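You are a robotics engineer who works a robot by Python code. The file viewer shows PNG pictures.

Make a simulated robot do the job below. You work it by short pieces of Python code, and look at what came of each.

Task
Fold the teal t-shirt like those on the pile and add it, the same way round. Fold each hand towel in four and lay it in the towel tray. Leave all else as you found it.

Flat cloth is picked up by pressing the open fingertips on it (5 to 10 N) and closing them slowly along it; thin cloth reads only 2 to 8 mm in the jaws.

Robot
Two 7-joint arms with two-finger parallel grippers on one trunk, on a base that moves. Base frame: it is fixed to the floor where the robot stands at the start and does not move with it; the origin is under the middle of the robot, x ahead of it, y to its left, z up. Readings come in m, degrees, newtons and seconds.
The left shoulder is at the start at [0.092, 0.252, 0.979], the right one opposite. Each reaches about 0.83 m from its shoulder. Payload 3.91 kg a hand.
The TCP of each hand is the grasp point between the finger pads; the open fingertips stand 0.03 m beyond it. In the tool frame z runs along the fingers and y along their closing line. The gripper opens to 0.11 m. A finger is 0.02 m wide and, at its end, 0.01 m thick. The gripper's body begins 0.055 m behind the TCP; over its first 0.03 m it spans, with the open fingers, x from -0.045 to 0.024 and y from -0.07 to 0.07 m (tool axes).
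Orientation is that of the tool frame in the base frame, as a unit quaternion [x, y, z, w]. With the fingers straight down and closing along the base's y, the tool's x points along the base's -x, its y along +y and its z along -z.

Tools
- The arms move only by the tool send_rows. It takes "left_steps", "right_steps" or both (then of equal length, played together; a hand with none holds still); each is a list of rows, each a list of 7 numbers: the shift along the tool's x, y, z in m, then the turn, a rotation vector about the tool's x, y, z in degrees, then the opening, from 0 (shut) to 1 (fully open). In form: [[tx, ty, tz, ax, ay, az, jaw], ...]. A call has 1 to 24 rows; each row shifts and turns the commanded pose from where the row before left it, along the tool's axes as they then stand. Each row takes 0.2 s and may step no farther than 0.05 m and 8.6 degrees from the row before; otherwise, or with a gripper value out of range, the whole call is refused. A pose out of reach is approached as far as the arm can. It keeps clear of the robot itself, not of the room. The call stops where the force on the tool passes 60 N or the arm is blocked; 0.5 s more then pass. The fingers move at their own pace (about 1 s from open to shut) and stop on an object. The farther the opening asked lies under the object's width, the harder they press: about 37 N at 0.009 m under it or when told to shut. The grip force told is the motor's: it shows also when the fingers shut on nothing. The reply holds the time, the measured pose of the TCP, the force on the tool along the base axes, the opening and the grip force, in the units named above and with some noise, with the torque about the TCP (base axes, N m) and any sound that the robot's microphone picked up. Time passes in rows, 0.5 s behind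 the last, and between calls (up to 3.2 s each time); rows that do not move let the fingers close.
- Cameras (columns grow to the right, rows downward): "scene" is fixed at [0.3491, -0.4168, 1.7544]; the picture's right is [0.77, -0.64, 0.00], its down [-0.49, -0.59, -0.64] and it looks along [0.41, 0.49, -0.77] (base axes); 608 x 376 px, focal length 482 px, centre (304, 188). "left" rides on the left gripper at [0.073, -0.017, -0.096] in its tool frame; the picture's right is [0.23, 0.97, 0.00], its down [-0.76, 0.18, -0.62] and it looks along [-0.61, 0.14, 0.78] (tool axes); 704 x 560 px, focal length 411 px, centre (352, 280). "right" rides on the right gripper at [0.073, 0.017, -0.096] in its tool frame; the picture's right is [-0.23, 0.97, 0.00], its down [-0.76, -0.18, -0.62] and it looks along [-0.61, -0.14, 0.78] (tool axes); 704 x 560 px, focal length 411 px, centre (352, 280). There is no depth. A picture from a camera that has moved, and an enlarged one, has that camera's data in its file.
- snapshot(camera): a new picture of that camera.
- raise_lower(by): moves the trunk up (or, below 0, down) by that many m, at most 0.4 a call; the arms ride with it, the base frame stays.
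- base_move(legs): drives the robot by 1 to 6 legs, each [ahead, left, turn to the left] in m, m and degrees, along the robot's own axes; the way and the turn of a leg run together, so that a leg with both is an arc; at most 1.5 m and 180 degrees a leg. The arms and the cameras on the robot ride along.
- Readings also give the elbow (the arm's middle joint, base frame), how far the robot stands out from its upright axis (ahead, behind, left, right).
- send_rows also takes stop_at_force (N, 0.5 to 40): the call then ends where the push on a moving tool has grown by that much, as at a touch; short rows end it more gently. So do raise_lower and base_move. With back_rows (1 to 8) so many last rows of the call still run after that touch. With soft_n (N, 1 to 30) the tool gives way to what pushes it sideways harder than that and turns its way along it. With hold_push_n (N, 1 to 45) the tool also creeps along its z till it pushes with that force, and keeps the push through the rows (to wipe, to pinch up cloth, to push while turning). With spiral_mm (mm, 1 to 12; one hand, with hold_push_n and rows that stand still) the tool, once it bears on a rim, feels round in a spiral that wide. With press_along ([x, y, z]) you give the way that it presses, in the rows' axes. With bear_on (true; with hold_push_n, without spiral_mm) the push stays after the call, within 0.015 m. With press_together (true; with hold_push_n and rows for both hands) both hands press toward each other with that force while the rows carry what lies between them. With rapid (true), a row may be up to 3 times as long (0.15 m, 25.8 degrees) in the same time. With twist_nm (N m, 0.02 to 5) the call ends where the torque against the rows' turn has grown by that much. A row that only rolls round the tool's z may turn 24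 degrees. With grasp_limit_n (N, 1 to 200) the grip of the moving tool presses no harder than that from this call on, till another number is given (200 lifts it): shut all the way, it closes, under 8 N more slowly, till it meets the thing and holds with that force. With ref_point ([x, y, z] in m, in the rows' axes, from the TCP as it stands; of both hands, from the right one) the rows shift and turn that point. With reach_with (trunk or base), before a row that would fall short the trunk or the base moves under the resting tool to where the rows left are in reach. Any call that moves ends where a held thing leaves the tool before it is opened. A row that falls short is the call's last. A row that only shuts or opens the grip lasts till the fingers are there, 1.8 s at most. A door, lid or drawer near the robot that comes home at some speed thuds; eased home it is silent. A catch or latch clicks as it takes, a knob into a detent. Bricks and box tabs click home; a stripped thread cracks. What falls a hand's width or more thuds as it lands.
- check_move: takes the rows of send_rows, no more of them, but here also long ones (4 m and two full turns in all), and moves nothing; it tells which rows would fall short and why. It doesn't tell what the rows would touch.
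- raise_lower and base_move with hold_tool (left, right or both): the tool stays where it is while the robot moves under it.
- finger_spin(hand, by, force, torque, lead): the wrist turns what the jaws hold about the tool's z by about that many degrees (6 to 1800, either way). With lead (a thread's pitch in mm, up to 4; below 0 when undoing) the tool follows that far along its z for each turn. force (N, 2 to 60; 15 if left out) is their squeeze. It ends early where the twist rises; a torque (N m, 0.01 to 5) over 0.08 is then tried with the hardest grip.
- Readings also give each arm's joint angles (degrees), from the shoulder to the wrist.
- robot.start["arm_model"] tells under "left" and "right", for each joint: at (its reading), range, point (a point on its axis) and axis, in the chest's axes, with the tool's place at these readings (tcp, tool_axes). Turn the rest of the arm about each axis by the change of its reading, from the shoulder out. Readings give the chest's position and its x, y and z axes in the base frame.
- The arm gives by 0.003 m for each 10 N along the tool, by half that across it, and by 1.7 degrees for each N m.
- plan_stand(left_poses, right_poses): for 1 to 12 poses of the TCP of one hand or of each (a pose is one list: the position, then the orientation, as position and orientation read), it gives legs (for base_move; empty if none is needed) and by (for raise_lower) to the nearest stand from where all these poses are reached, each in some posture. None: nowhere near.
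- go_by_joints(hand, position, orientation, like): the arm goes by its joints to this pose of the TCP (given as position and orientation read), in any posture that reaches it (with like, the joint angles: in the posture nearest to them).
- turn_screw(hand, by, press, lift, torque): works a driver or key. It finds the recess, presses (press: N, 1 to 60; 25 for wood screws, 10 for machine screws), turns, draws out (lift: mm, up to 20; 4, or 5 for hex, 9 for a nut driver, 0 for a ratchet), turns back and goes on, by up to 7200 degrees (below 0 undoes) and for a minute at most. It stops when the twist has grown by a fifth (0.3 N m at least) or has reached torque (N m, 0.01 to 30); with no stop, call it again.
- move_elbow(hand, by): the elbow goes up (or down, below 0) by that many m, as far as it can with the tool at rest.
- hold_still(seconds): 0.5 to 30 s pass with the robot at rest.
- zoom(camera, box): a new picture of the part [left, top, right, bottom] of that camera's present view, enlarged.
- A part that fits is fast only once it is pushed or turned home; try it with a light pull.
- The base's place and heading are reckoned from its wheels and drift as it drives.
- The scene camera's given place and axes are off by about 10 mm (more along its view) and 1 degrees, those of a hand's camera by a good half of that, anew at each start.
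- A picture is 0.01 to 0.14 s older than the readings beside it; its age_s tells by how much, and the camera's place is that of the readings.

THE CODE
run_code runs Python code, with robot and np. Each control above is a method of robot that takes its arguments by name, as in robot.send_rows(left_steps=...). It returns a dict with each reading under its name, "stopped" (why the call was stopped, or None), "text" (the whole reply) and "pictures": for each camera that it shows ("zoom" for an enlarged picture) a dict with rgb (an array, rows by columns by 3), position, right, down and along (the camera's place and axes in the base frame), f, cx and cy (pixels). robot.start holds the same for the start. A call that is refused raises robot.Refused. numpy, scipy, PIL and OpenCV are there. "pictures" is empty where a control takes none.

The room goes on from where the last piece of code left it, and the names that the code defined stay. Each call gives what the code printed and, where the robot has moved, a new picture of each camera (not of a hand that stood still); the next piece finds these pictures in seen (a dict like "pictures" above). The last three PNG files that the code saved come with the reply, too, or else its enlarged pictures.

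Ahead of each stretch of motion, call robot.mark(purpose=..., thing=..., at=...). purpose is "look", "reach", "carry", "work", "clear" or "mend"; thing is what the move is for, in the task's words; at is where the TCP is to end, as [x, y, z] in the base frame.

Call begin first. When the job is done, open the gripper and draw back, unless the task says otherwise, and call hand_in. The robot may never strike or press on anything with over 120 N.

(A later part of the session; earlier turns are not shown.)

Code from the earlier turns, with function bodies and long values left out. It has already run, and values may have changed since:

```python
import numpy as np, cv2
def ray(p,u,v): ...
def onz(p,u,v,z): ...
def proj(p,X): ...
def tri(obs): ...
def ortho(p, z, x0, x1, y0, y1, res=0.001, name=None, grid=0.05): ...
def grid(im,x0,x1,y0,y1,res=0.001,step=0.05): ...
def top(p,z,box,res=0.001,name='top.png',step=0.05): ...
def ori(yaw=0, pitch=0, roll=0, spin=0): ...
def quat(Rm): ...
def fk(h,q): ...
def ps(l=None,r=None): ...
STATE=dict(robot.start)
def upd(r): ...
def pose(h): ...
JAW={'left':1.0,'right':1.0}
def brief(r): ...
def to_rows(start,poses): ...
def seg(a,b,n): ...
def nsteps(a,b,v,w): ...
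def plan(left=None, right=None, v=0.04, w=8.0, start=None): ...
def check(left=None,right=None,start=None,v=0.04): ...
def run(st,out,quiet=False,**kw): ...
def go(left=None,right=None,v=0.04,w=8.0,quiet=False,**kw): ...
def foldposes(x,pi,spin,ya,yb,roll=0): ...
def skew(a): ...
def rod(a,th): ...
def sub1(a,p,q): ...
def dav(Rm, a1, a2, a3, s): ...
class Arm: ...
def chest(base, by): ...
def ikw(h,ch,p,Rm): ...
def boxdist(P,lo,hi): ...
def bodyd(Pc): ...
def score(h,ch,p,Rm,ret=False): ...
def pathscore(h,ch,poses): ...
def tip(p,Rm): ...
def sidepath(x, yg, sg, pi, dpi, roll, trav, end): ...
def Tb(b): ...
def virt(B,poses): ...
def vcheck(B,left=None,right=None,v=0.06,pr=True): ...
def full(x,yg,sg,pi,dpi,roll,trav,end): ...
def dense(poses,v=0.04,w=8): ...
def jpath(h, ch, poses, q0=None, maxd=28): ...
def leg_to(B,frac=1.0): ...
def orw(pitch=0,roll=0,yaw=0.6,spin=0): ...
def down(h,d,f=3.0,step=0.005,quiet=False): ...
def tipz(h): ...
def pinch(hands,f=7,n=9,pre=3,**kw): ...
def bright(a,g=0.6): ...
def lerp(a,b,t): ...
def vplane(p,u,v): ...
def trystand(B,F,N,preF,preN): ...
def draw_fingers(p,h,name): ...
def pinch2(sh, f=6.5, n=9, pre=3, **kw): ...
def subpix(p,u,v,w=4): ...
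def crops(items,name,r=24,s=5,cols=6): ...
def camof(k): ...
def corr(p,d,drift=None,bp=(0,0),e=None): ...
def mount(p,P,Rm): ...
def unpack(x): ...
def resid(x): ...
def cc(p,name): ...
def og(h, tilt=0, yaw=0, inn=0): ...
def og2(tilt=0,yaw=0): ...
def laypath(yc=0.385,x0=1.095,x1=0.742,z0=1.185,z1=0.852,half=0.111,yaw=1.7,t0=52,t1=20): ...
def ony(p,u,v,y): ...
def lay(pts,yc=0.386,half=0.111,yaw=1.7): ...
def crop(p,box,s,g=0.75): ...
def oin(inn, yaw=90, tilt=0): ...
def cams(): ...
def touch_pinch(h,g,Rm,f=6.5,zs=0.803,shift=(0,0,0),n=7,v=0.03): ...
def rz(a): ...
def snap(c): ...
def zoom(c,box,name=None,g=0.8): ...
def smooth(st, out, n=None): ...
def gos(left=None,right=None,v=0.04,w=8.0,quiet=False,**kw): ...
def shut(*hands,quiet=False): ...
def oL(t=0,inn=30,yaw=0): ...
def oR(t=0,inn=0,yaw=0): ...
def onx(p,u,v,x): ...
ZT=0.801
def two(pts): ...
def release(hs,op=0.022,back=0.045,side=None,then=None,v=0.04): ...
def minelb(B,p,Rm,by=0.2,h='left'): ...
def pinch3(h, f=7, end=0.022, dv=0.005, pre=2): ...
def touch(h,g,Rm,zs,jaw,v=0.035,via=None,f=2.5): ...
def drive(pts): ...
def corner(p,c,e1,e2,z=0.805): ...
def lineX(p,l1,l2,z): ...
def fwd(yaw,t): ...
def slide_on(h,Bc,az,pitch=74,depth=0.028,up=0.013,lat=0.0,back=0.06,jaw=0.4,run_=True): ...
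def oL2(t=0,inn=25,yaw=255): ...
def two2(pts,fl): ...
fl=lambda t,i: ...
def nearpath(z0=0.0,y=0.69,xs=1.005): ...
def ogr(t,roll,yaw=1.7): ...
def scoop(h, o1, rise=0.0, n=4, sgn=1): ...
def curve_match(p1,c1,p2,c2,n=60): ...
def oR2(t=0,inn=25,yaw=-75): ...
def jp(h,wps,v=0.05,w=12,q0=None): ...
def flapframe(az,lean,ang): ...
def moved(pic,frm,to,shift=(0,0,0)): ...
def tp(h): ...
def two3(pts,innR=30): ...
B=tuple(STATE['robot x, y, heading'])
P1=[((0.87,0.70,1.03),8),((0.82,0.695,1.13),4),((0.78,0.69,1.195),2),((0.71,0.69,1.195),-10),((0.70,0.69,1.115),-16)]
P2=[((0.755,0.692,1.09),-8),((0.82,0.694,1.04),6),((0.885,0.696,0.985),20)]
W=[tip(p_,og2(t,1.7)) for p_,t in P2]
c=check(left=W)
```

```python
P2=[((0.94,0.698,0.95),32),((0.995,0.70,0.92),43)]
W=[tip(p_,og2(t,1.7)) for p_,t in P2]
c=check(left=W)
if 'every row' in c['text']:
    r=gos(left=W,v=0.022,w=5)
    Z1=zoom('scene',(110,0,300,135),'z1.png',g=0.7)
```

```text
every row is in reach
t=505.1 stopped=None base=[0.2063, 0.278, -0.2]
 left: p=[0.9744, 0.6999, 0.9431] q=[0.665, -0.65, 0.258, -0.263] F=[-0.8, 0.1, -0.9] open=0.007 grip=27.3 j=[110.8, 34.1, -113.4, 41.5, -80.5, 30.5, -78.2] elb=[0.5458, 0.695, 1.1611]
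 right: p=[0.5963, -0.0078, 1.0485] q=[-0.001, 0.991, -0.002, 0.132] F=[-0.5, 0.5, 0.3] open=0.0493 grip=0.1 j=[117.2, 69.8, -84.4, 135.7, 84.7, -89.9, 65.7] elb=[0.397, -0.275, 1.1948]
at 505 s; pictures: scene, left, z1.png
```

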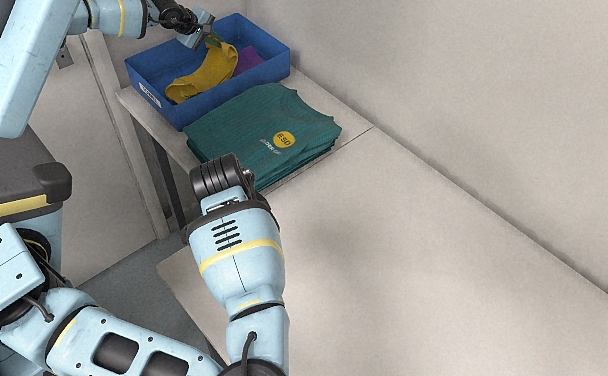

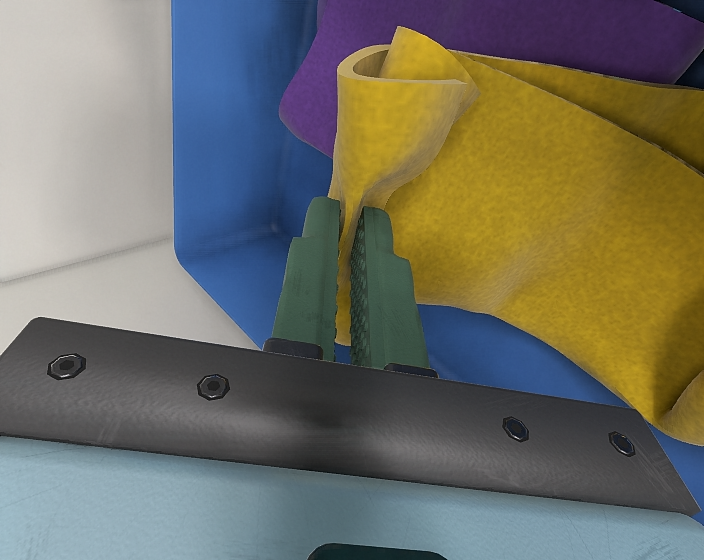

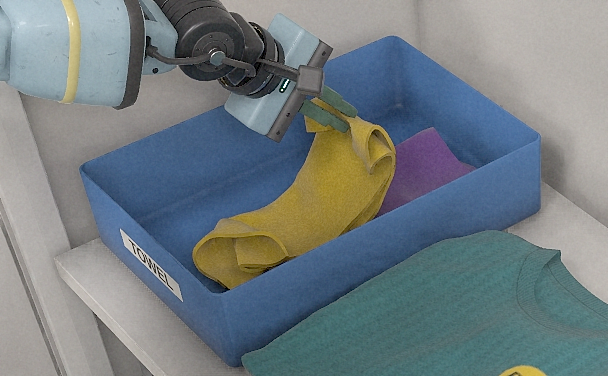

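```python
P1=[((0.93,0.70,1.0),25),((0.85,0.695,1.11),10),((0.79,0.66,1.205),4),((0.765,0.46,1.215),3)]
W=[tip(p_,og2(t,1.7)) for p_,t in P1]
c=check(left=W)
if 'every row' in c['text']:
    robot.mark(purpose='mend',thing='yellow hand towel: back to the table for its second fold',at=[0.72,0.03,1.25])
    r=gos(left=W,v=0.032,w=5.5)
    if not r['stopped']: r=drive([(0.2,-0.05,0)])
    Hl=tip((0.72,0.03,1.22),ori(62)); Rg=ori(62,74); Bc=np.array([0.692,-0.023,0.935])
    pre=tip(Bc+[0,0,0.02]-0.09*Rg[:,2],Rg)
    c=check(left=[Hl],right=[pre])
    if 'every row' in c['text']:
        r=gos(left=[Hl],right=[(*pre,0.6)],v=0.032,w=5.5)
        upd(robot.hold_still(seconds=1.5))
        Z1=zoom('scene',(240,130,420,330),'z1.png',g=0.7)
```

```text
every row is in reach
t=511.8 stopped=None base=[0.2064, 0.278, -0.2]
 left: p=[0.7652, 0.4584, 1.2448] q=[0.72, -0.694, 0.019, -0.021] F=[-0.3, 0.1, -0.6] open=0.0066 grip=24.7 j=[150.0, 23.3, -110.1, 67.8, -59.2, 97.6, -47.1] elb=[0.512, 0.6361, 1.366]
 right: p=[0.5964, -0.0079, 1.0483] q=[-0.001, 0.991, -0.002, 0.132] F=[-0.2, 0.5, 0.3] open=0.0493 grip=0.0 j=[117.3, 69.8, -84.3, 135.7, 84.7, -89.9, 65.7] elb=[0.398, -0.2751, 1.195]
t=515.5 stopped=None base=[0.196, -0.0528, 0.1]
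 left: p=[0.7601, 0.1271, 1.2454] q=[0.72, -0.694, 0.019, -0.021] F=[-0.7, 0.1, -1.0] open=0.0066 grip=25.3 j=[150.0, 23.3, -110.1, 67.7, -59.2, 97.7, -47.1] elb=[0.5069, 0.3043, 1.3659]
 right: p=[0.5921, -0.3398, 1.0486] q=[-0.002, 0.991, -0.001, 0.132] F=[-0.3, 0.4, 0.3] open=0.0493 grip=0.0 j=[117.3, 69.8, -84.3, 135.7, 84.7, -89.9, 65.7] elb=[0.3941, -0.608, 1.1949]
every row is in reach
t=520.8 stopped=None base=[0.196, -0.0531, 0.1]
 left: p=[0.7204, 0.029, 1.25] q=[-0.516, 0.857, -0.001, 0.0] F=[-0.6, 0.0, -0.7] open=0.0066 grip=25.4 j=[147.9, 14.8, -101.6, 68.6, -57.2, 100.7, -64.5] elb=[0.5221, 0.254, 1.3661]
 right: p=[0.6382, -0.1254, 0.9878] q=[-0.411, 0.684, 0.31, 0.517] F=[-1.0, 0.5, 0.2] open=0.0642 grip=0.1 j=[84.0, 56.9, -86.0, 128.6, 21.4, -14.4, 46.2] elb=[0.4351, -0.5689, 1.0831]
at 522 s; pictures: scene, right, left, z1.png
```

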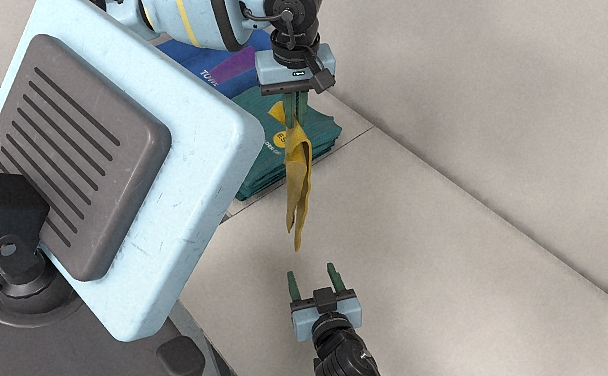

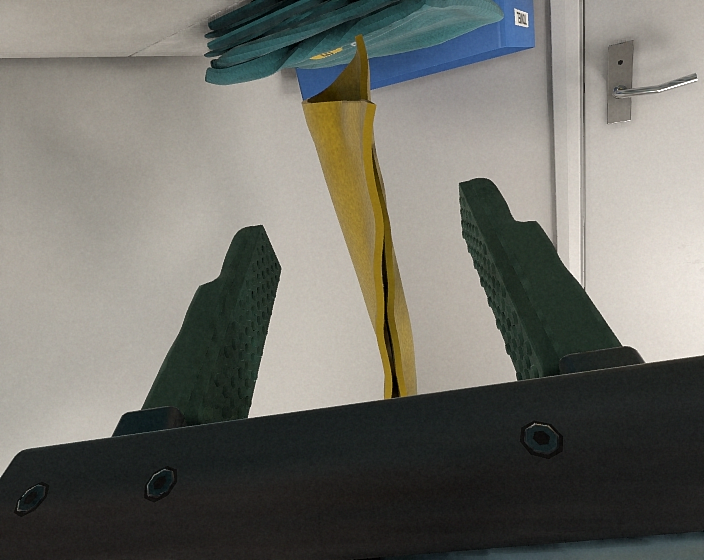

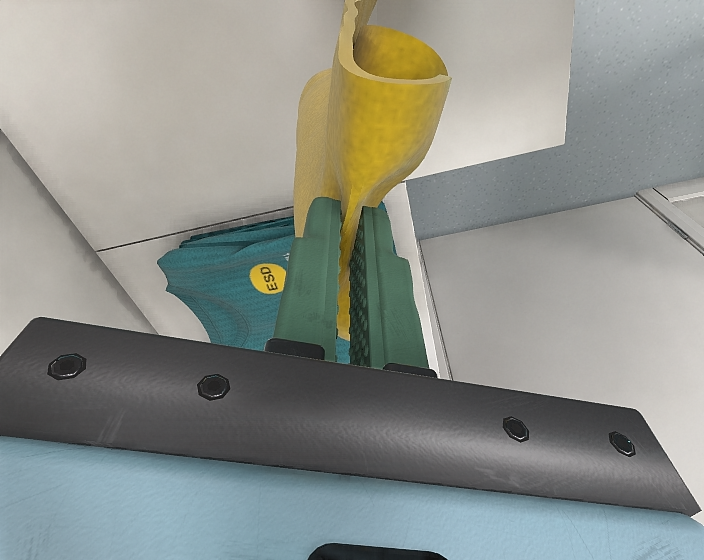

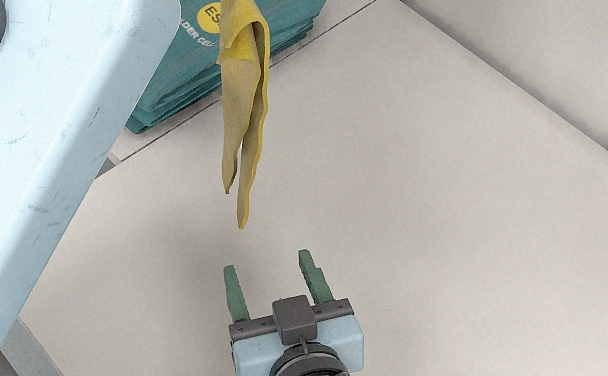

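```python
R1=snap('right'); ZR=zoom('right',(260,10,440,200),'z2.png',g=0.6); Z1=zoom('scene',(265,190,335,265),'z1.png',g=0.7)
S=snap('scene')
print(tri([(R1,360,36),(S,289,233)])); print(tri([(R1,371,103),(S,297,250)])); print(tri([(R1,303,103),(S,297,250)]))
```

```text
(array([0.72 , 0.051, 0.898]), [array([ 4.2, -1.7]), array([ 1.3, -0.3])])
(array([ 0.688, -0.013,  0.94 ]), [array([ 1.6, -0.6]), array([ 0.4, -0.1])])
(array([ 0.704, -0.02 ,  0.931]), [array([33.1, -8.8]), array([ 8.8, -0.3])])
at 522 s; pictures: z2.png, z1.png
```

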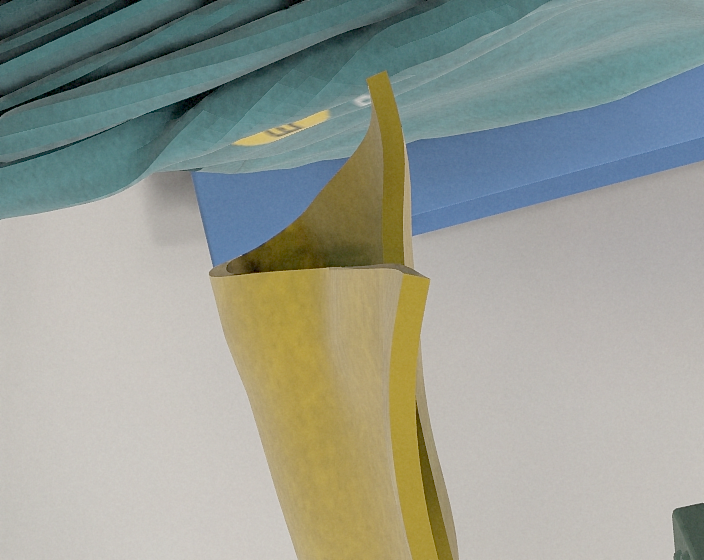

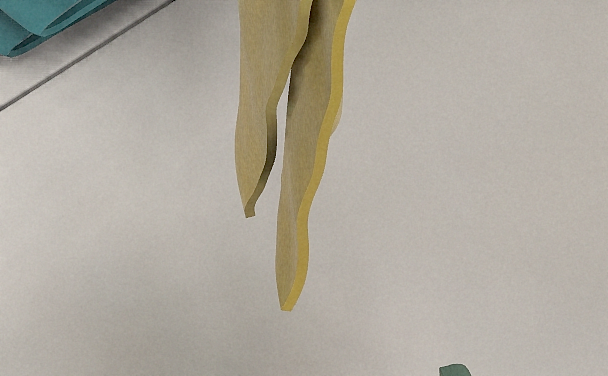

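```python
Bc,e=tri([(ZR,416,277),(Z1,286,310)]); print(Bc,e)
robot.mark(purpose='mend',thing='corner of the yellow hand towel',at=[float(x) for x in Bc+[0,0,0.02]])
r=slide_on('right',Bc,59,jaw=0.36)
```

```text
[ 0.685 -0.017  0.94 ] [array([ 9.4, -3.5]), array([ 4.2, -0.9])]
every row is in reach
t=524.5 stopped=None base=[0.196, -0.053, 0.1]
 left: p=[0.7206, 0.0292, 1.2499] q=[-0.516, 0.857, -0.001, 0.0] F=[-0.5, 0.0, -0.8] open=0.0066 grip=25.0 j=[147.8, 14.8, -101.6, 68.6, -57.2, 100.7, -64.5] elb=[0.5221, 0.254, 1.3661]
 right: p=[0.6849, -0.0174, 0.9605] q=[-0.392, 0.696, 0.297, 0.523] F=[-1.2, 0.5, 0.4] open=0.0392 grip=0.0 j=[79.1, 34.1, -81.8, 113.7, 14.3, -24.8, 49.2] elb=[0.4981, -0.4679, 1.0242]
at 524 s; pictures: scene, right
```

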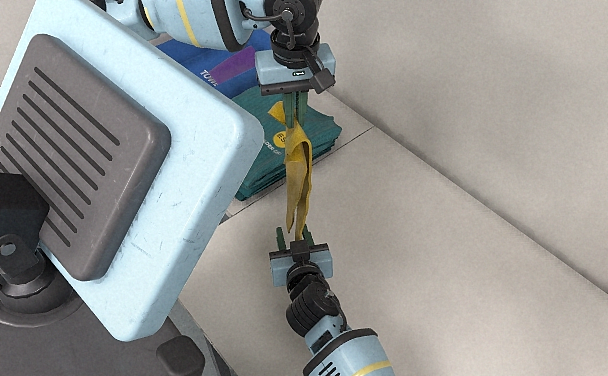

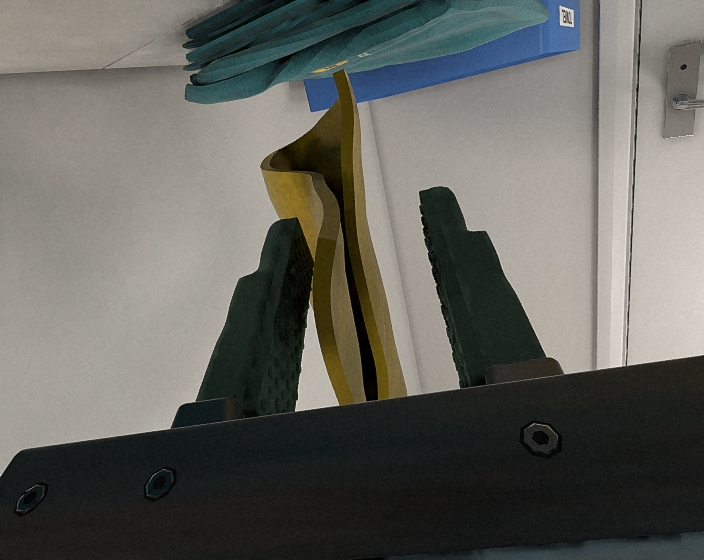

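```python
R2=cams()['right']; p,Rm=pose('right')
X,e=tri([(R1,370,103),(R2,327,238)]); print(X,e,Rm.T@(X-p))
X1,e=tri([(R1,360,36),(R2,340,70)]); print(X1,e,Rm.T@(X1-p))
Z1=zoom('scene',(265,190,335,265),'z1.png',g=0.7)
```

```text
[ 0.677 -0.037  0.939] [array([-1.8, -0.9]), array([3.6, 1.8])] [ 0.026 -0.003 -0.014]
[0.716 0.036 0.9  ] [array([-1. , -1.6]), array([1.7, 2.4])] [0.041 0.001 0.076]
at 524 s; pictures: z1.png
```

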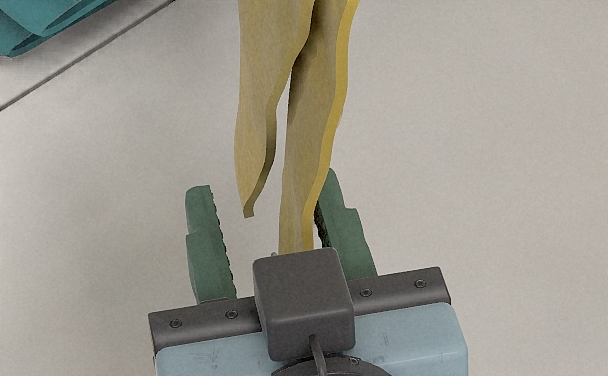

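```python
r=upd(robot.send_rows(right_steps=[[0.003,-0.001,-0.006,0,0,0,0.3],[0.002,-0.001,-0.005,0,0,0,0.22],[0,0,0,0,0,0,0.15],[0,0,0,0,0,0,0],[0,0,0,0,0,0,0]])); JAW['right']=0.0; brief(r)
```

```text
t=526.0 stopped=None base=[0.196, -0.0531, 0.1]
 left: p=[0.7205, 0.0291, 1.25] q=[-0.516, 0.857, -0.001, 0.0] F=[-0.5, -0.1, -0.9] open=0.0066 grip=25.5 j=[147.8, 14.8, -101.6, 68.6, -57.2, 100.7, -64.5] elb=[0.5221, 0.254, 1.3661]
 right: p=[0.6798, -0.0291, 0.9589] q=[-0.392, 0.696, 0.296, 0.524] F=[-1.1, 0.5, 0.0] open=0.0031 grip=36.6 j=[78.4, 36.3, -81.6, 115.3, 14.0, -24.2, 49.0] elb=[0.4909, -0.4791, 1.0239]
at 526 s; pictures: scene, right
```

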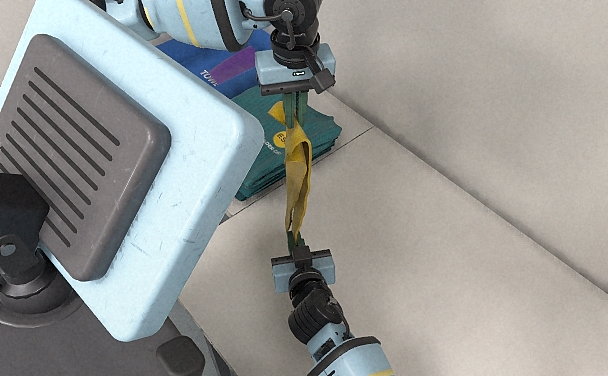

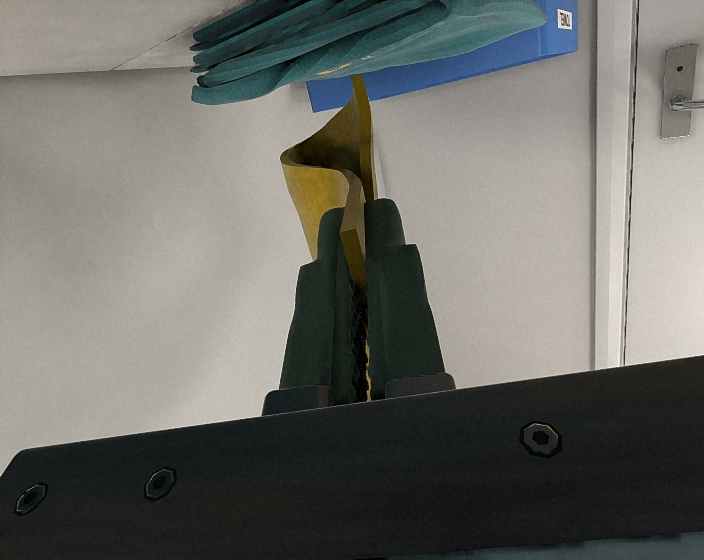

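```python
A_r=tip((0.70,-0.14,1.06),ori(70,45)); A_l=tip((0.71,0.07,1.17),ori(75,-10))
B_r=tip((0.71,-0.15,1.24),ori(80,5)); B_l=tip((0.70,0.0,1.06),ori(90,-40))
D_l=tip((0.685,0.07,1.02),ori(97,-72))
c=check(left=[A_l,B_l,D_l],right=[A_r,B_r,B_r])
if 'every row' in c['text']:
    robot.mark(purpose='mend',thing='yellow hand towel: hang it from one corner',at=[float(x) for x in B_r[0]])
    r=gos(left=[A_l,B_l],right=[A_r,B_r],v=0.033,w=5.5,quiet=True)
    r=upd(robot.send_rows(left_steps=[[0,0,0,0,0,0,0.45]])); JAW['left']=0.45
    r=gos(left=[D_l],v=0.033,w=5.5)
    upd(robot.hold_still(seconds=2.0))
    Z1=zoom('scene',(260,160,420,330),'z1.png')
```

```text
every row is in reach
t=534.5 stopped=None base=[0.196, -0.0531, 0.1]
 left: p=[0.6825, 0.0986, 1.0284] q=[0.604, -0.537, 0.441, 0.39] F=[-0.4, -0.2, -0.1] open=0.0499 grip=0.1 j=[94.9, 61.6, -84.3, 107.3, -31.3, 37.9, -77.7] elb=[0.428, 0.4761, 1.1279]
 right: p=[0.7096, -0.1512, 1.271] q=[-0.643, 0.765, 0.026, 0.032] F=[-0.3, 0.5, -0.4] open=0.0031 grip=36.5 j=[153.9, 18.5, -107.4, 72.2, 130.3, -95.7, -28.8] elb=[0.5, -0.385, 1.389]
at 537 s; pictures: scene, right, left, z1.png
```

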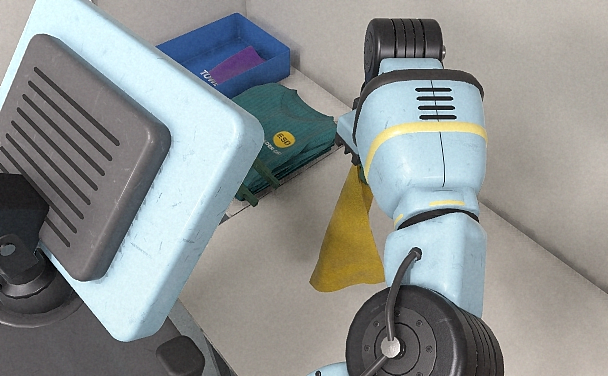

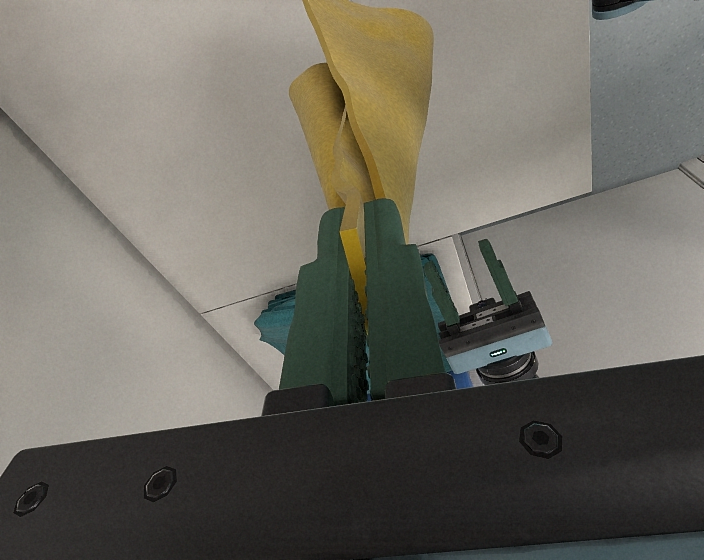

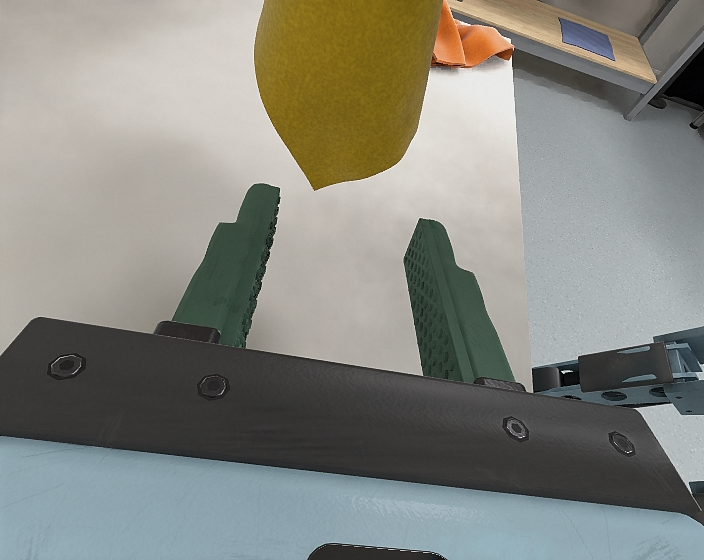

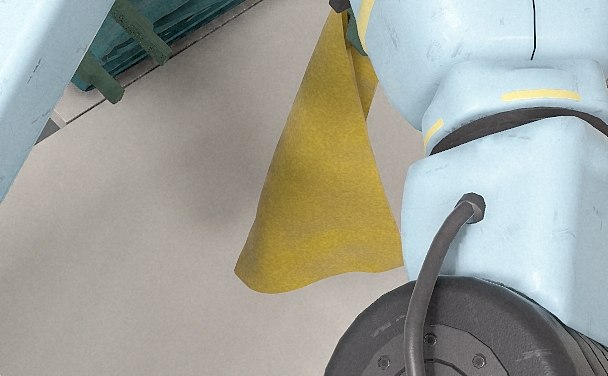

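```python
L1=snap('left'); R1=snap('right'); Z1=zoom('scene',(290,210,400,310),'z1.png',g=0.7); ZL=zoom('left',(230,0,470,210),'z2.png',g=0.6); ZR=zoom('right',(260,0,470,260),'z3.png',g=0.7)
S=snap('scene')
X,e=tri([(L1,314,190),(S,309.5,282)]); print(X,e,np.linalg.norm(X-tp('right')))
print(proj(R1,X))
```

```text
[ 0.697 -0.065  0.891] [array([18.4, 13.3]), array([ 7.6, -4.9])] 0.35965882197061155
[393.687  91.247]
at 541 s; pictures: z1.png, z2.png, z3.png
```

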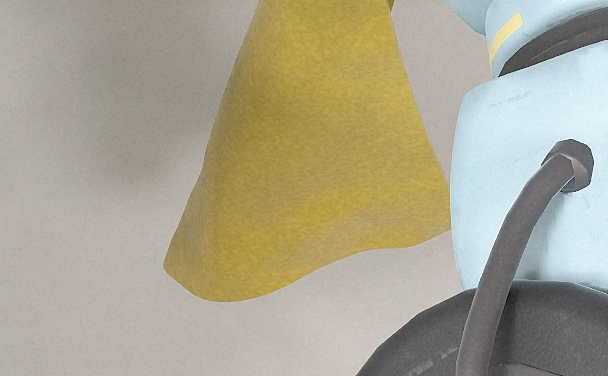

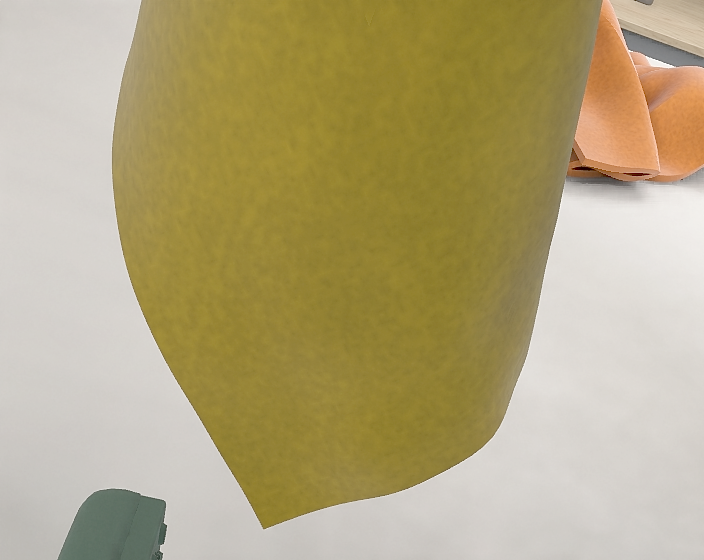

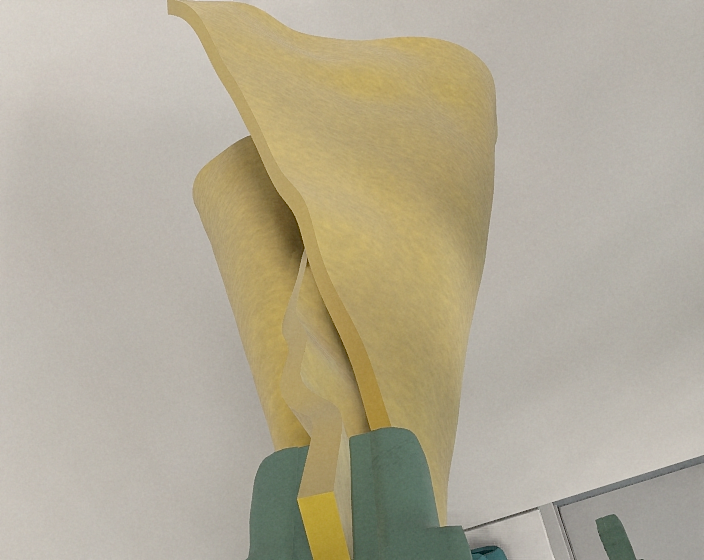

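```python
T=tp('right')
def at_dist(pic,u,v,dist,T):
    o,d=ray(pic,u,v); b=d@(o-T); c=(o-T)@(o-T)-dist**2; t=-b+np.sqrt(b*b-c); return o+t*d
print(T)
for name,uv,dist in [('long corner',(170,6),0.295),('long edge',(235,100),0.25),('long edge',(305,215),0.19),('long edge',(378,420),0.1),('bottom edge',(250,8),0.30),('bottom',(330,38),0.305),('bottom',(440,40),0.32),('bottom',(495,95),0.335),('lobe',(195,190),0.27),('lobe',(250,138),0.25),('short edge',(305,255),0.17)]:
    print(name,at_dist(ZR,*uv,dist,T)-T)
print(tri([(ZR,495,95),(Z1,215,301)]), tri([(ZR,330,38),(Z1,370,249)]),tri([(ZR,250,8),(Z1,420,244)]))
```

```text
[ 0.71  -0.149  1.241]
long corner [ 0.048 -0.041 -0.288]
long edge [ 0.033 -0.011 -0.248]
long edge [ 0.017  0.018 -0.188]
long edge [ 0.006  0.042 -0.09 ]
bottom edge [ 0.021 -0.027 -0.298]
bottom [-0.003 -0.004 -0.305]
bottom [-0.045  0.017 -0.316]
bottom [-0.061  0.048 -0.326]
lobe [ 0.065  0.015 -0.262]
lobe [ 0.034  0.003 -0.248]
short edge [ 0.019  0.022 -0.167]
(array([ 0.654, -0.12 ,  0.972]), [array([-3.6, -7.5]), array([-4.5, -4.3])]) (array([ 0.701, -0.172,  1.036]), [array([-0.4, -0.5]), array([-0.3, -0.2])]) (array([ 0.719, -0.187,  1.041]), [array([4.7, 4.5]), array([3.7, 1.5])])
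at 541 s; pictures: none, as the robot has not moved
```

```python
Wr=[tip((0.725,-0.15,1.235),ori(-15,2)),tip((0.745,-0.15,1.225),ori(-110,0))]
Wl=[tip((0.675,0.04,1.035),ori(108,-72)),tip((0.665,-0.01,1.06),ori(120,-72))]
c=check(left=Wl,right=Wr)
if 'every row' in c['text']:
    robot.mark(purpose='reach',thing='second corner of the yellow hand towel',at=[0.71,-0.10,1.04])
    r=gos(left=Wl,right=Wr,v=0.033,w=5.6)
    upd(robot.hold_still(seconds=1.5))
    Z1=zoom('scene',(270,150,430,320),'z1.png')
```

```text
every row is in reach
t=552.9 stopped=None base=[0.196, -0.0531, 0.1]
 left: p=[0.651, 0.0154, 1.0698] q=[0.701, -0.404, 0.509, 0.295] F=[-0.1, 0.0, -0.1] open=0.0499 grip=0.1 j=[141.3, 46.7, -135.1, 132.0, -32.7, -19.7, -49.9] elb=[0.4729, 0.4249, 1.2811]
 right: p=[0.745, -0.1497, 1.255] q=[0.819, 0.574, 0.001, -0.001] F=[-0.4, 0.5, -0.1] open=0.0031 grip=37.2 j=[154.4, 10.2, -118.7, 61.2, 134.8, -95.6, 152.4] elb=[0.5062, -0.339, 1.3939]
at 554 s; pictures: scene, right, left, z1.png
```

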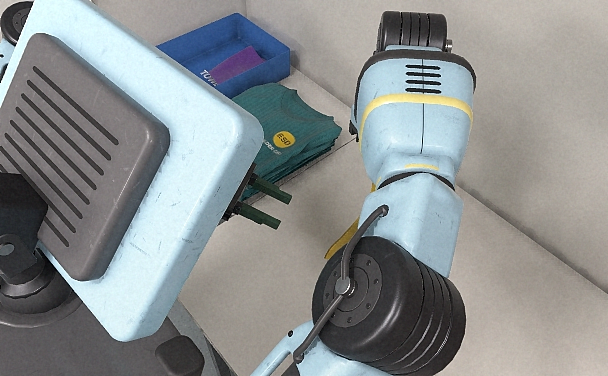

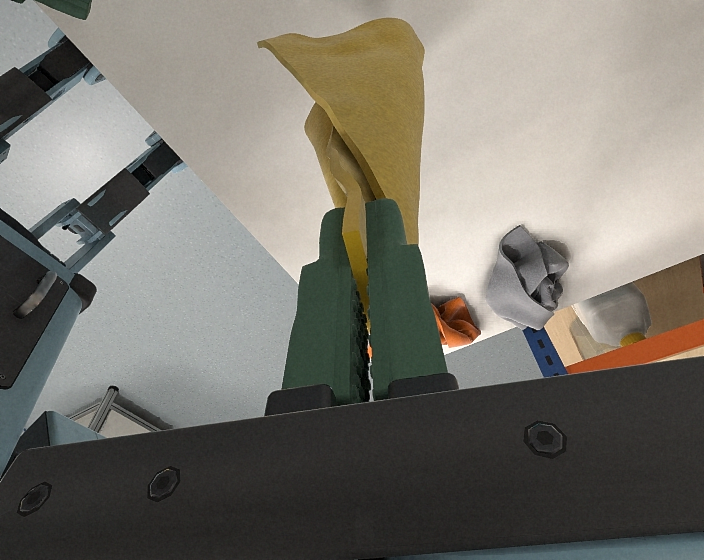

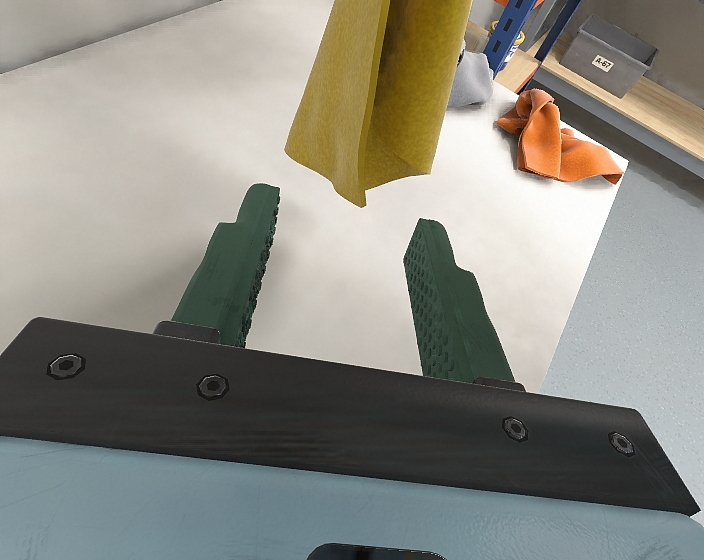

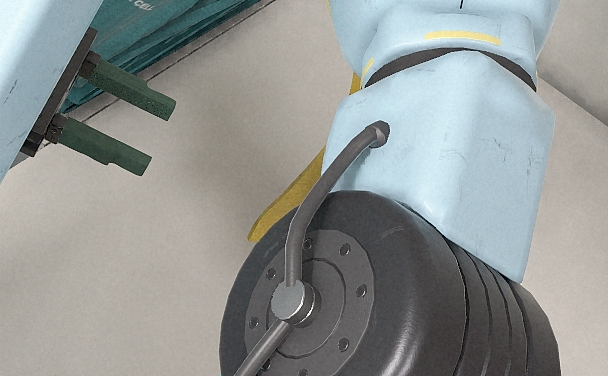

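```python
L1=snap('left'); R1=snap('right'); ZL=zoom('left',(250,0,500,230),'z2.png',g=0.6); ZR=zoom('right',(240,0,450,230),'z3.png',g=0.7)
for uv in [(363,206),(359,150),(366,100),(378,40)]:
    X,e=tri([(L1,*uv),(R1,259,44),(Z1,249,238)]); print(uv,X,e,np.linalg.norm(X-tp('right')))
print(tri([(R1,259,44),(Z1,249,238)]))
```

```text
(363, 206) [ 0.692 -0.089  0.994] [array([-3.4, -4.8]), array([-4.3, -2.2]), array([0.4, 4.2])] 0.24500209269863055
(359, 150) [ 0.697 -0.093  1.017] [array([ 7.3, 15.6]), array([-1.3,  5. ]), array([  9.7, -10.5])] 0.22092517112910495
(366, 100) [ 0.699 -0.097  1.038] [array([11.3, 32.2]), array([-1.8, 14.6]), array([ 15.6, -22.5])] 0.20000216644095833
(378, 40) [ 0.699 -0.1    1.06 ] [array([13.7, 52.6]), array([-4. , 26.2]), array([ 20.7, -35.7])] 0.1781222618705682
(array([ 0.694, -0.09 ,  0.998]), [array([-3.2, -1.4]), array([2.7, 0.9])])
at 554 s; pictures: z2.png, z3.png
```

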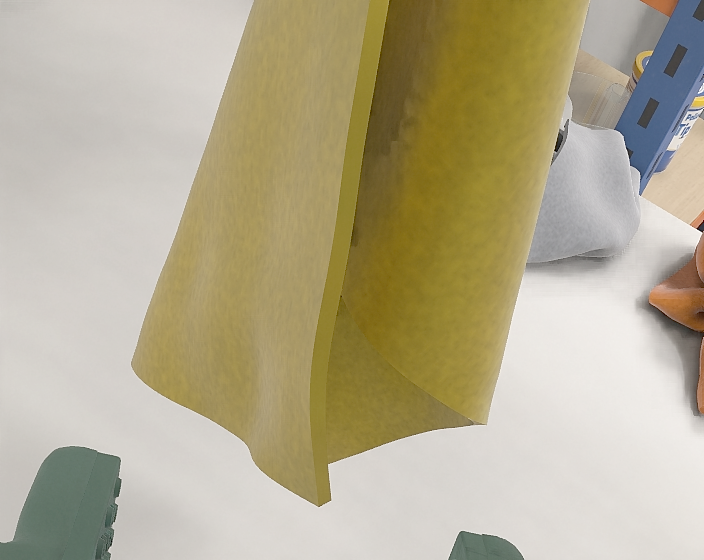

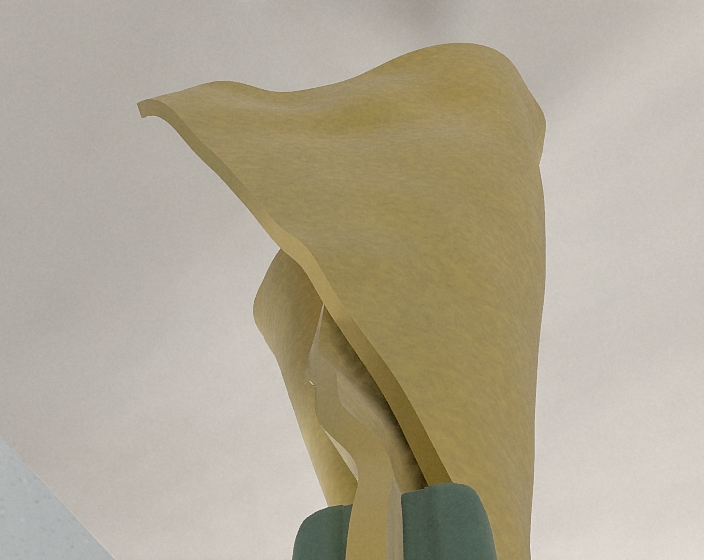

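```python
Bc=np.array([0.691,-0.089,0.993]); az=-36
Rg=ori(az+180,-70); a_=Rg[:,2]; ah=np.array([a_[0],a_[1],0])/np.linalg.norm(a_[:2])
fin=tip(Bc+0.028*ah+[0,0,0.011]+0.004*np.array([-ah[1],ah[0],0]),Rg); mid=(fin[0]-0.06*a_,Rg)
c=check(left=[mid,fin])
if 'every row' in c['text']:
    robot.mark(purpose='reach',thing='second corner of the yellow hand towel',at=[float(x) for x in fin[0]])
    r=go(left=[(*mid,0.42),(*fin,0.4)],v=[0.022,0.012],w=4)
```

```text
every row is in reach
t=557.2 stopped=None base=[0.196, -0.0531, 0.1]
 left: p=[0.6933, -0.0858, 1.0136] q=[0.78, -0.253, 0.545, 0.177] F=[-0.4, -0.3, -0.1] open=0.044 grip=0.1 j=[127.8, 16.6, -126.9, 121.8, 0.4, -58.5, -60.2] elb=[0.567, 0.27, 1.258]
 right: p=[0.7451, -0.1497, 1.255] q=[0.819, 0.574, 0.001, -0.001] F=[-0.3, 0.6, -0.3] open=0.0031 grip=37.1 j=[153.7, 10.2, -118.9, 61.4, 134.7, -95.2, 152.3] elb=[0.5061, -0.339, 1.396]
at 557 s; pictures: scene, left
```

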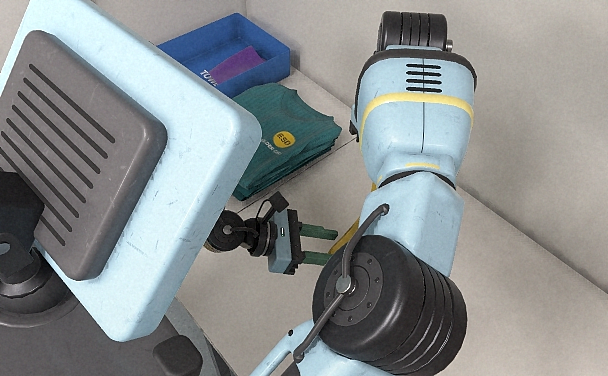

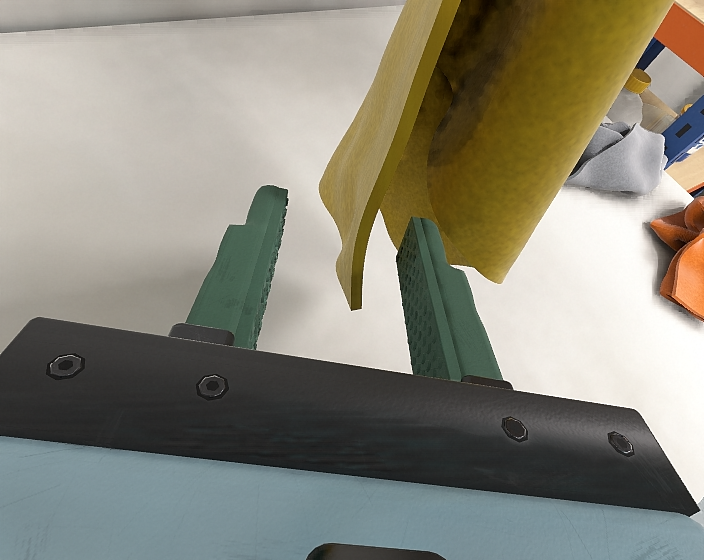

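```python
L2=cams()['left']; X,e=tri([(L1,363,206),(L2,356,309)]); pl,Rl=pose('left'); print(X,e,Rl.T@(X-pl))
shut('left')
yl=0.146; yr=-0.144
Wl=[tip((0.68,-0.02,1.01),ori(115,-70)),tip((0.66,0.07,1.02),ori(98,-52)),tip((0.61,yl,1.08),oL(0,0))]
Wr=[tip((0.73,-0.16,1.21),ori(-50)),tip((0.685,-0.15,1.16),ori(20)),tip((0.61,yr,1.08),oR(0))]
def two4(pts):
    return [tip((a,yl,ZT+b),oL(t,0)) for a,b,c,d,t in pts],[tip((c,yr,ZT+d),oR(t)) for a,b,c,d,t in pts]
Lw,Rw=two4([(0.61,0.225,0.61,0.225,0),(0.62,0.2,0.62,0.2,0),(0.658,0.168,0.658,0.168,0),(0.77,0.085,0.77,0.085,3),(0.73,0.088,0.73,0.088,14),(0.68,0.06,0.68,0.06,28),(0.64,0.018,0.64,0.018,38),(0.59,0.05,0.59,0.05,38)])
c=check(left=Wl,right=Wr)
c=check(left=Wl+Lw,right=Wr+Rw)
```

```text
[ 0.692 -0.097  0.983] [array([0.2, 0.2]), array([-0.2, -0.4])] [-0.027  0.01   0.016]
t=558.2 stopped=None base=[0.196, -0.0531, 0.1]
 left: p=[0.6932, -0.0855, 1.0137] q=[0.78, -0.253, 0.545, 0.178] F=[-0.3, -0.4, 0.0] open=0.0029 grip=36.8 j=[127.8, 16.7, -126.9, 121.8, 0.4, -58.5, -60.2] elb=[0.567, 0.27, 1.258]
 right: p=[0.745, -0.1496, 1.255] q=[0.819, 0.574, 0.001, -0.001] F=[-0.4, 0.4, 0.0] open=0.0031 grip=36.5 j=[153.7, 10.2, -118.9, 61.4, 134.7, -95.2, 152.3] elb=[0.5061, -0.339, 1.396]
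every row is in reach
every row is in reach
at 558 s; pictures: scene, left
```

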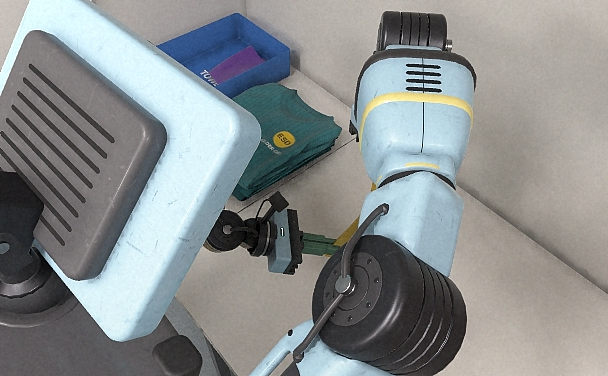

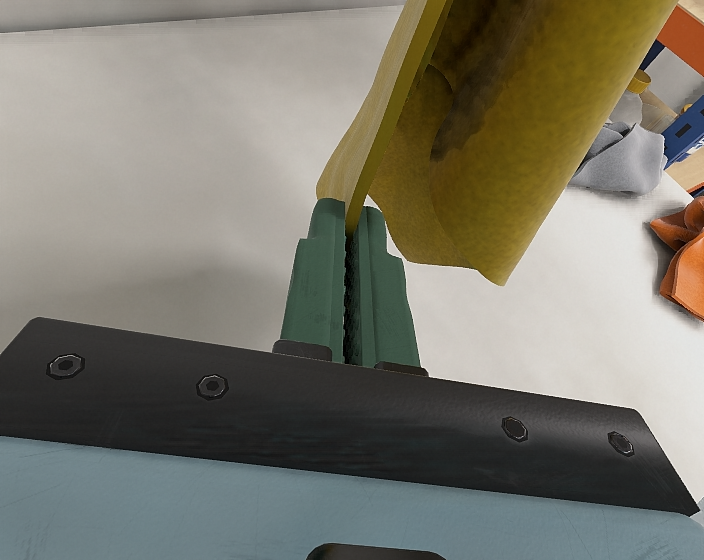

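```python
robot.mark(purpose='mend',thing='second corner of the yellow hand towel: deeper grip',at=[0.706,-0.095,1.004])
r=upd(robot.send_rows(left_steps=[[0,0,0,0,0,0,0.27],[-0.002,0.002,0.007,0,0,0,0.27],[-0.003,0.002,0.009,0,0,0,0.27],[0,0,0,0,0,0,0.27],[0,0,0,0,0,0,0],[0,0,0,0,0,0,0]])); JAW['left']=0.0; brief(r)
```

```text
t=560.6 stopped=None base=[0.196, -0.0531, 0.1]
 left: p=[0.7015, -0.0971, 1.0039] q=[0.78, -0.253, 0.545, 0.177] F=[-0.2, -0.3, -0.1] open=0.0031 grip=37.4 j=[126.0, 14.7, -126.7, 118.5, 0.1, -57.8, -60.1] elb=[0.5709, 0.2589, 1.2479]
 right: p=[0.7449, -0.1496, 1.255] q=[0.819, 0.574, 0.001, -0.001] F=[-0.3, 0.4, -0.2] open=0.0031 grip=37.3 j=[153.7, 10.2, -118.9, 61.4, 134.7, -95.2, 152.3] elb=[0.5061, -0.339, 1.396]
at 561 s; pictures: scene, left
```

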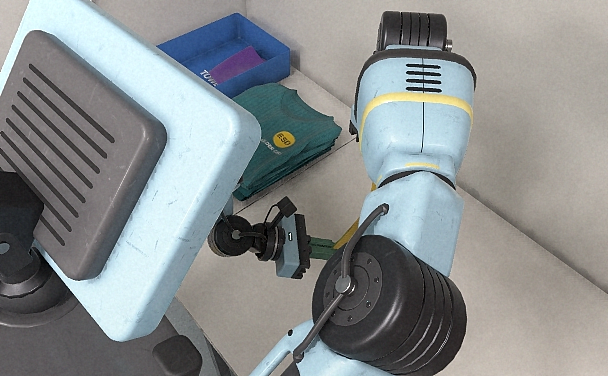

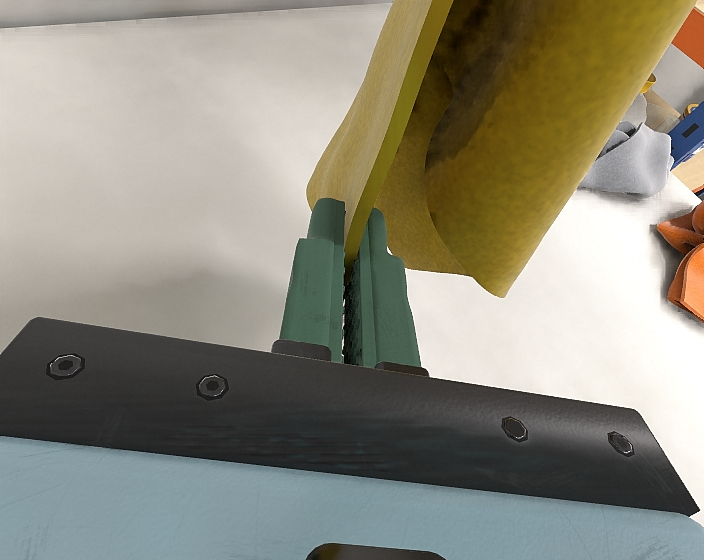

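```python
yl=0.146; yr=-0.142
Wl=[tip((0.685,-0.03,1.01),ori(115,-70)),tip((0.66,0.065,1.025),ori(98,-52)),tip((0.61,yl,1.08),oL(0,0))]
Wr=[tip((0.73,-0.155,1.20),ori(-45)),tip((0.685,-0.15,1.155),ori(25)),tip((0.61,yr,1.08),oR(0))]
c=check(left=Wl,right=Wr)
if 'every row' in c['text']:
    robot.mark(purpose='work',thing='yellow hand towel: spread it',at=[float(x) for x in Wl[-1][0]])
    r=gos(left=Wl,right=Wr,v=0.033,w=5.6)
    Z1=zoom('scene',(180,150,380,370),'z1.png',g=0.7)
```

```text
every row is in reach
t=573.3 stopped=None base=[0.196, -0.0531, 0.1]
 left: p=[0.6089, 0.1458, 1.1098] q=[0.708, -0.706, 0.001, -0.002] F=[-0.2, -0.4, -0.7] open=0.0029 grip=37.3 j=[150.2, 44.5, -115.4, 118.2, -65.0, 81.1, -24.3] elb=[0.4569, 0.4121, 1.335]
 right: p=[0.6099, -0.1416, 1.1101] q=[-0.706, 0.708, -0.001, 0.001] F=[-0.2, 0.4, 0.2] open=0.0031 grip=37.1 j=[132.5, 29.0, -93.7, 111.1, 109.2, -89.5, -8.4] elb=[0.5361, -0.441, 1.2919]
at 573 s; pictures: scene, right, left, z1.png
```

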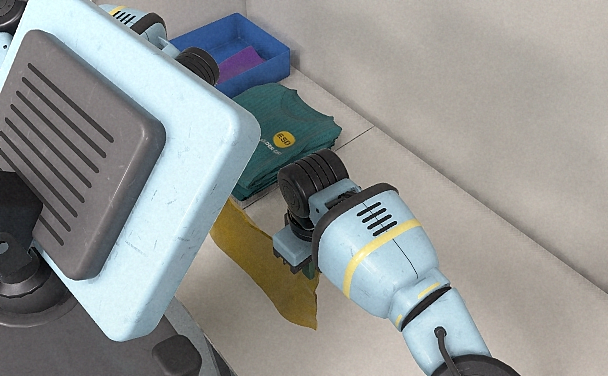

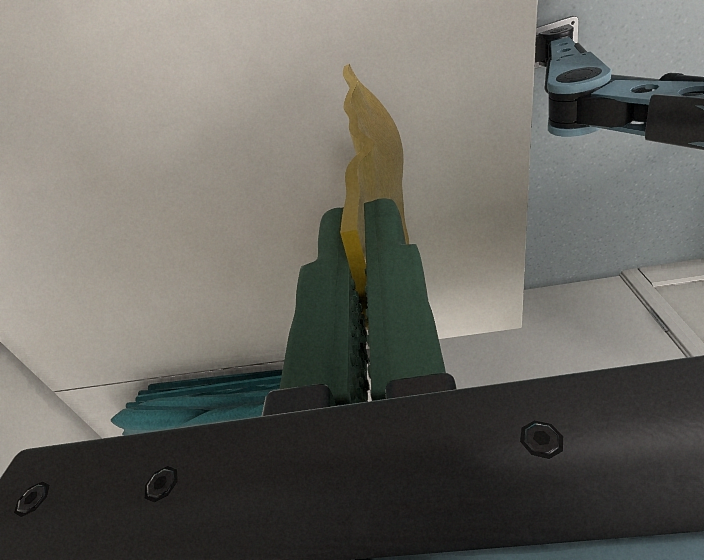

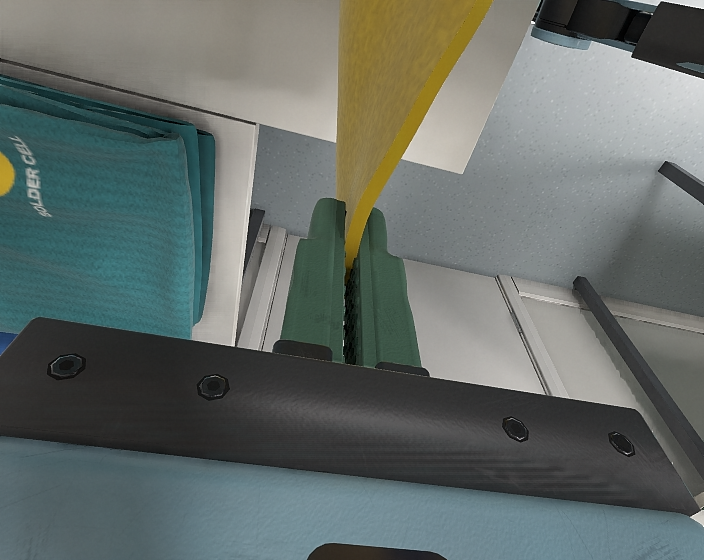

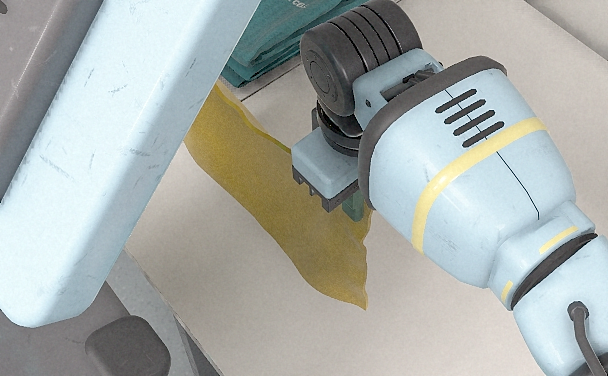

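```python
yl=0.148; yr=-0.145
Lw,Rw=two4([(0.61,0.231,0.61,0.223,0),(0.62,0.206,0.62,0.198,0),(0.658,0.174,0.658,0.166,0),(0.772,0.089,0.770,0.082,3)])
c=check(left=Lw,right=Rw)
if 'every row' in c['text']:
    robot.mark(purpose='work',thing='yellow hand towel: first fold',at=[float(x) for x in Lw[-1][0]])
    r=gos(left=Lw,right=Rw,v=0.022,w=5)
```

```text
every row is in reach
t=579.1 stopped=None base=[0.1961, -0.0531, 0.1]
 left: p=[0.7708, 0.1483, 0.92] q=[-0.706, 0.708, -0.015, 0.017] F=[-0.2, 0.0, -0.5] open=0.0029 grip=36.9 j=[122.5, 29.3, -121.0, 82.5, -78.3, 64.7, -41.6] elb=[0.5489, 0.3382, 1.227]
 right: p=[0.7681, -0.1451, 0.9125] q=[-0.707, 0.707, -0.017, 0.017] F=[-0.3, 0.4, 0.3] open=0.0031 grip=36.8 j=[111.2, 18.2, -104.1, 76.3, 90.6, -74.6, -31.6] elb=[0.575, -0.382, 1.1749]
at 579 s; pictures: scene, right, left
```

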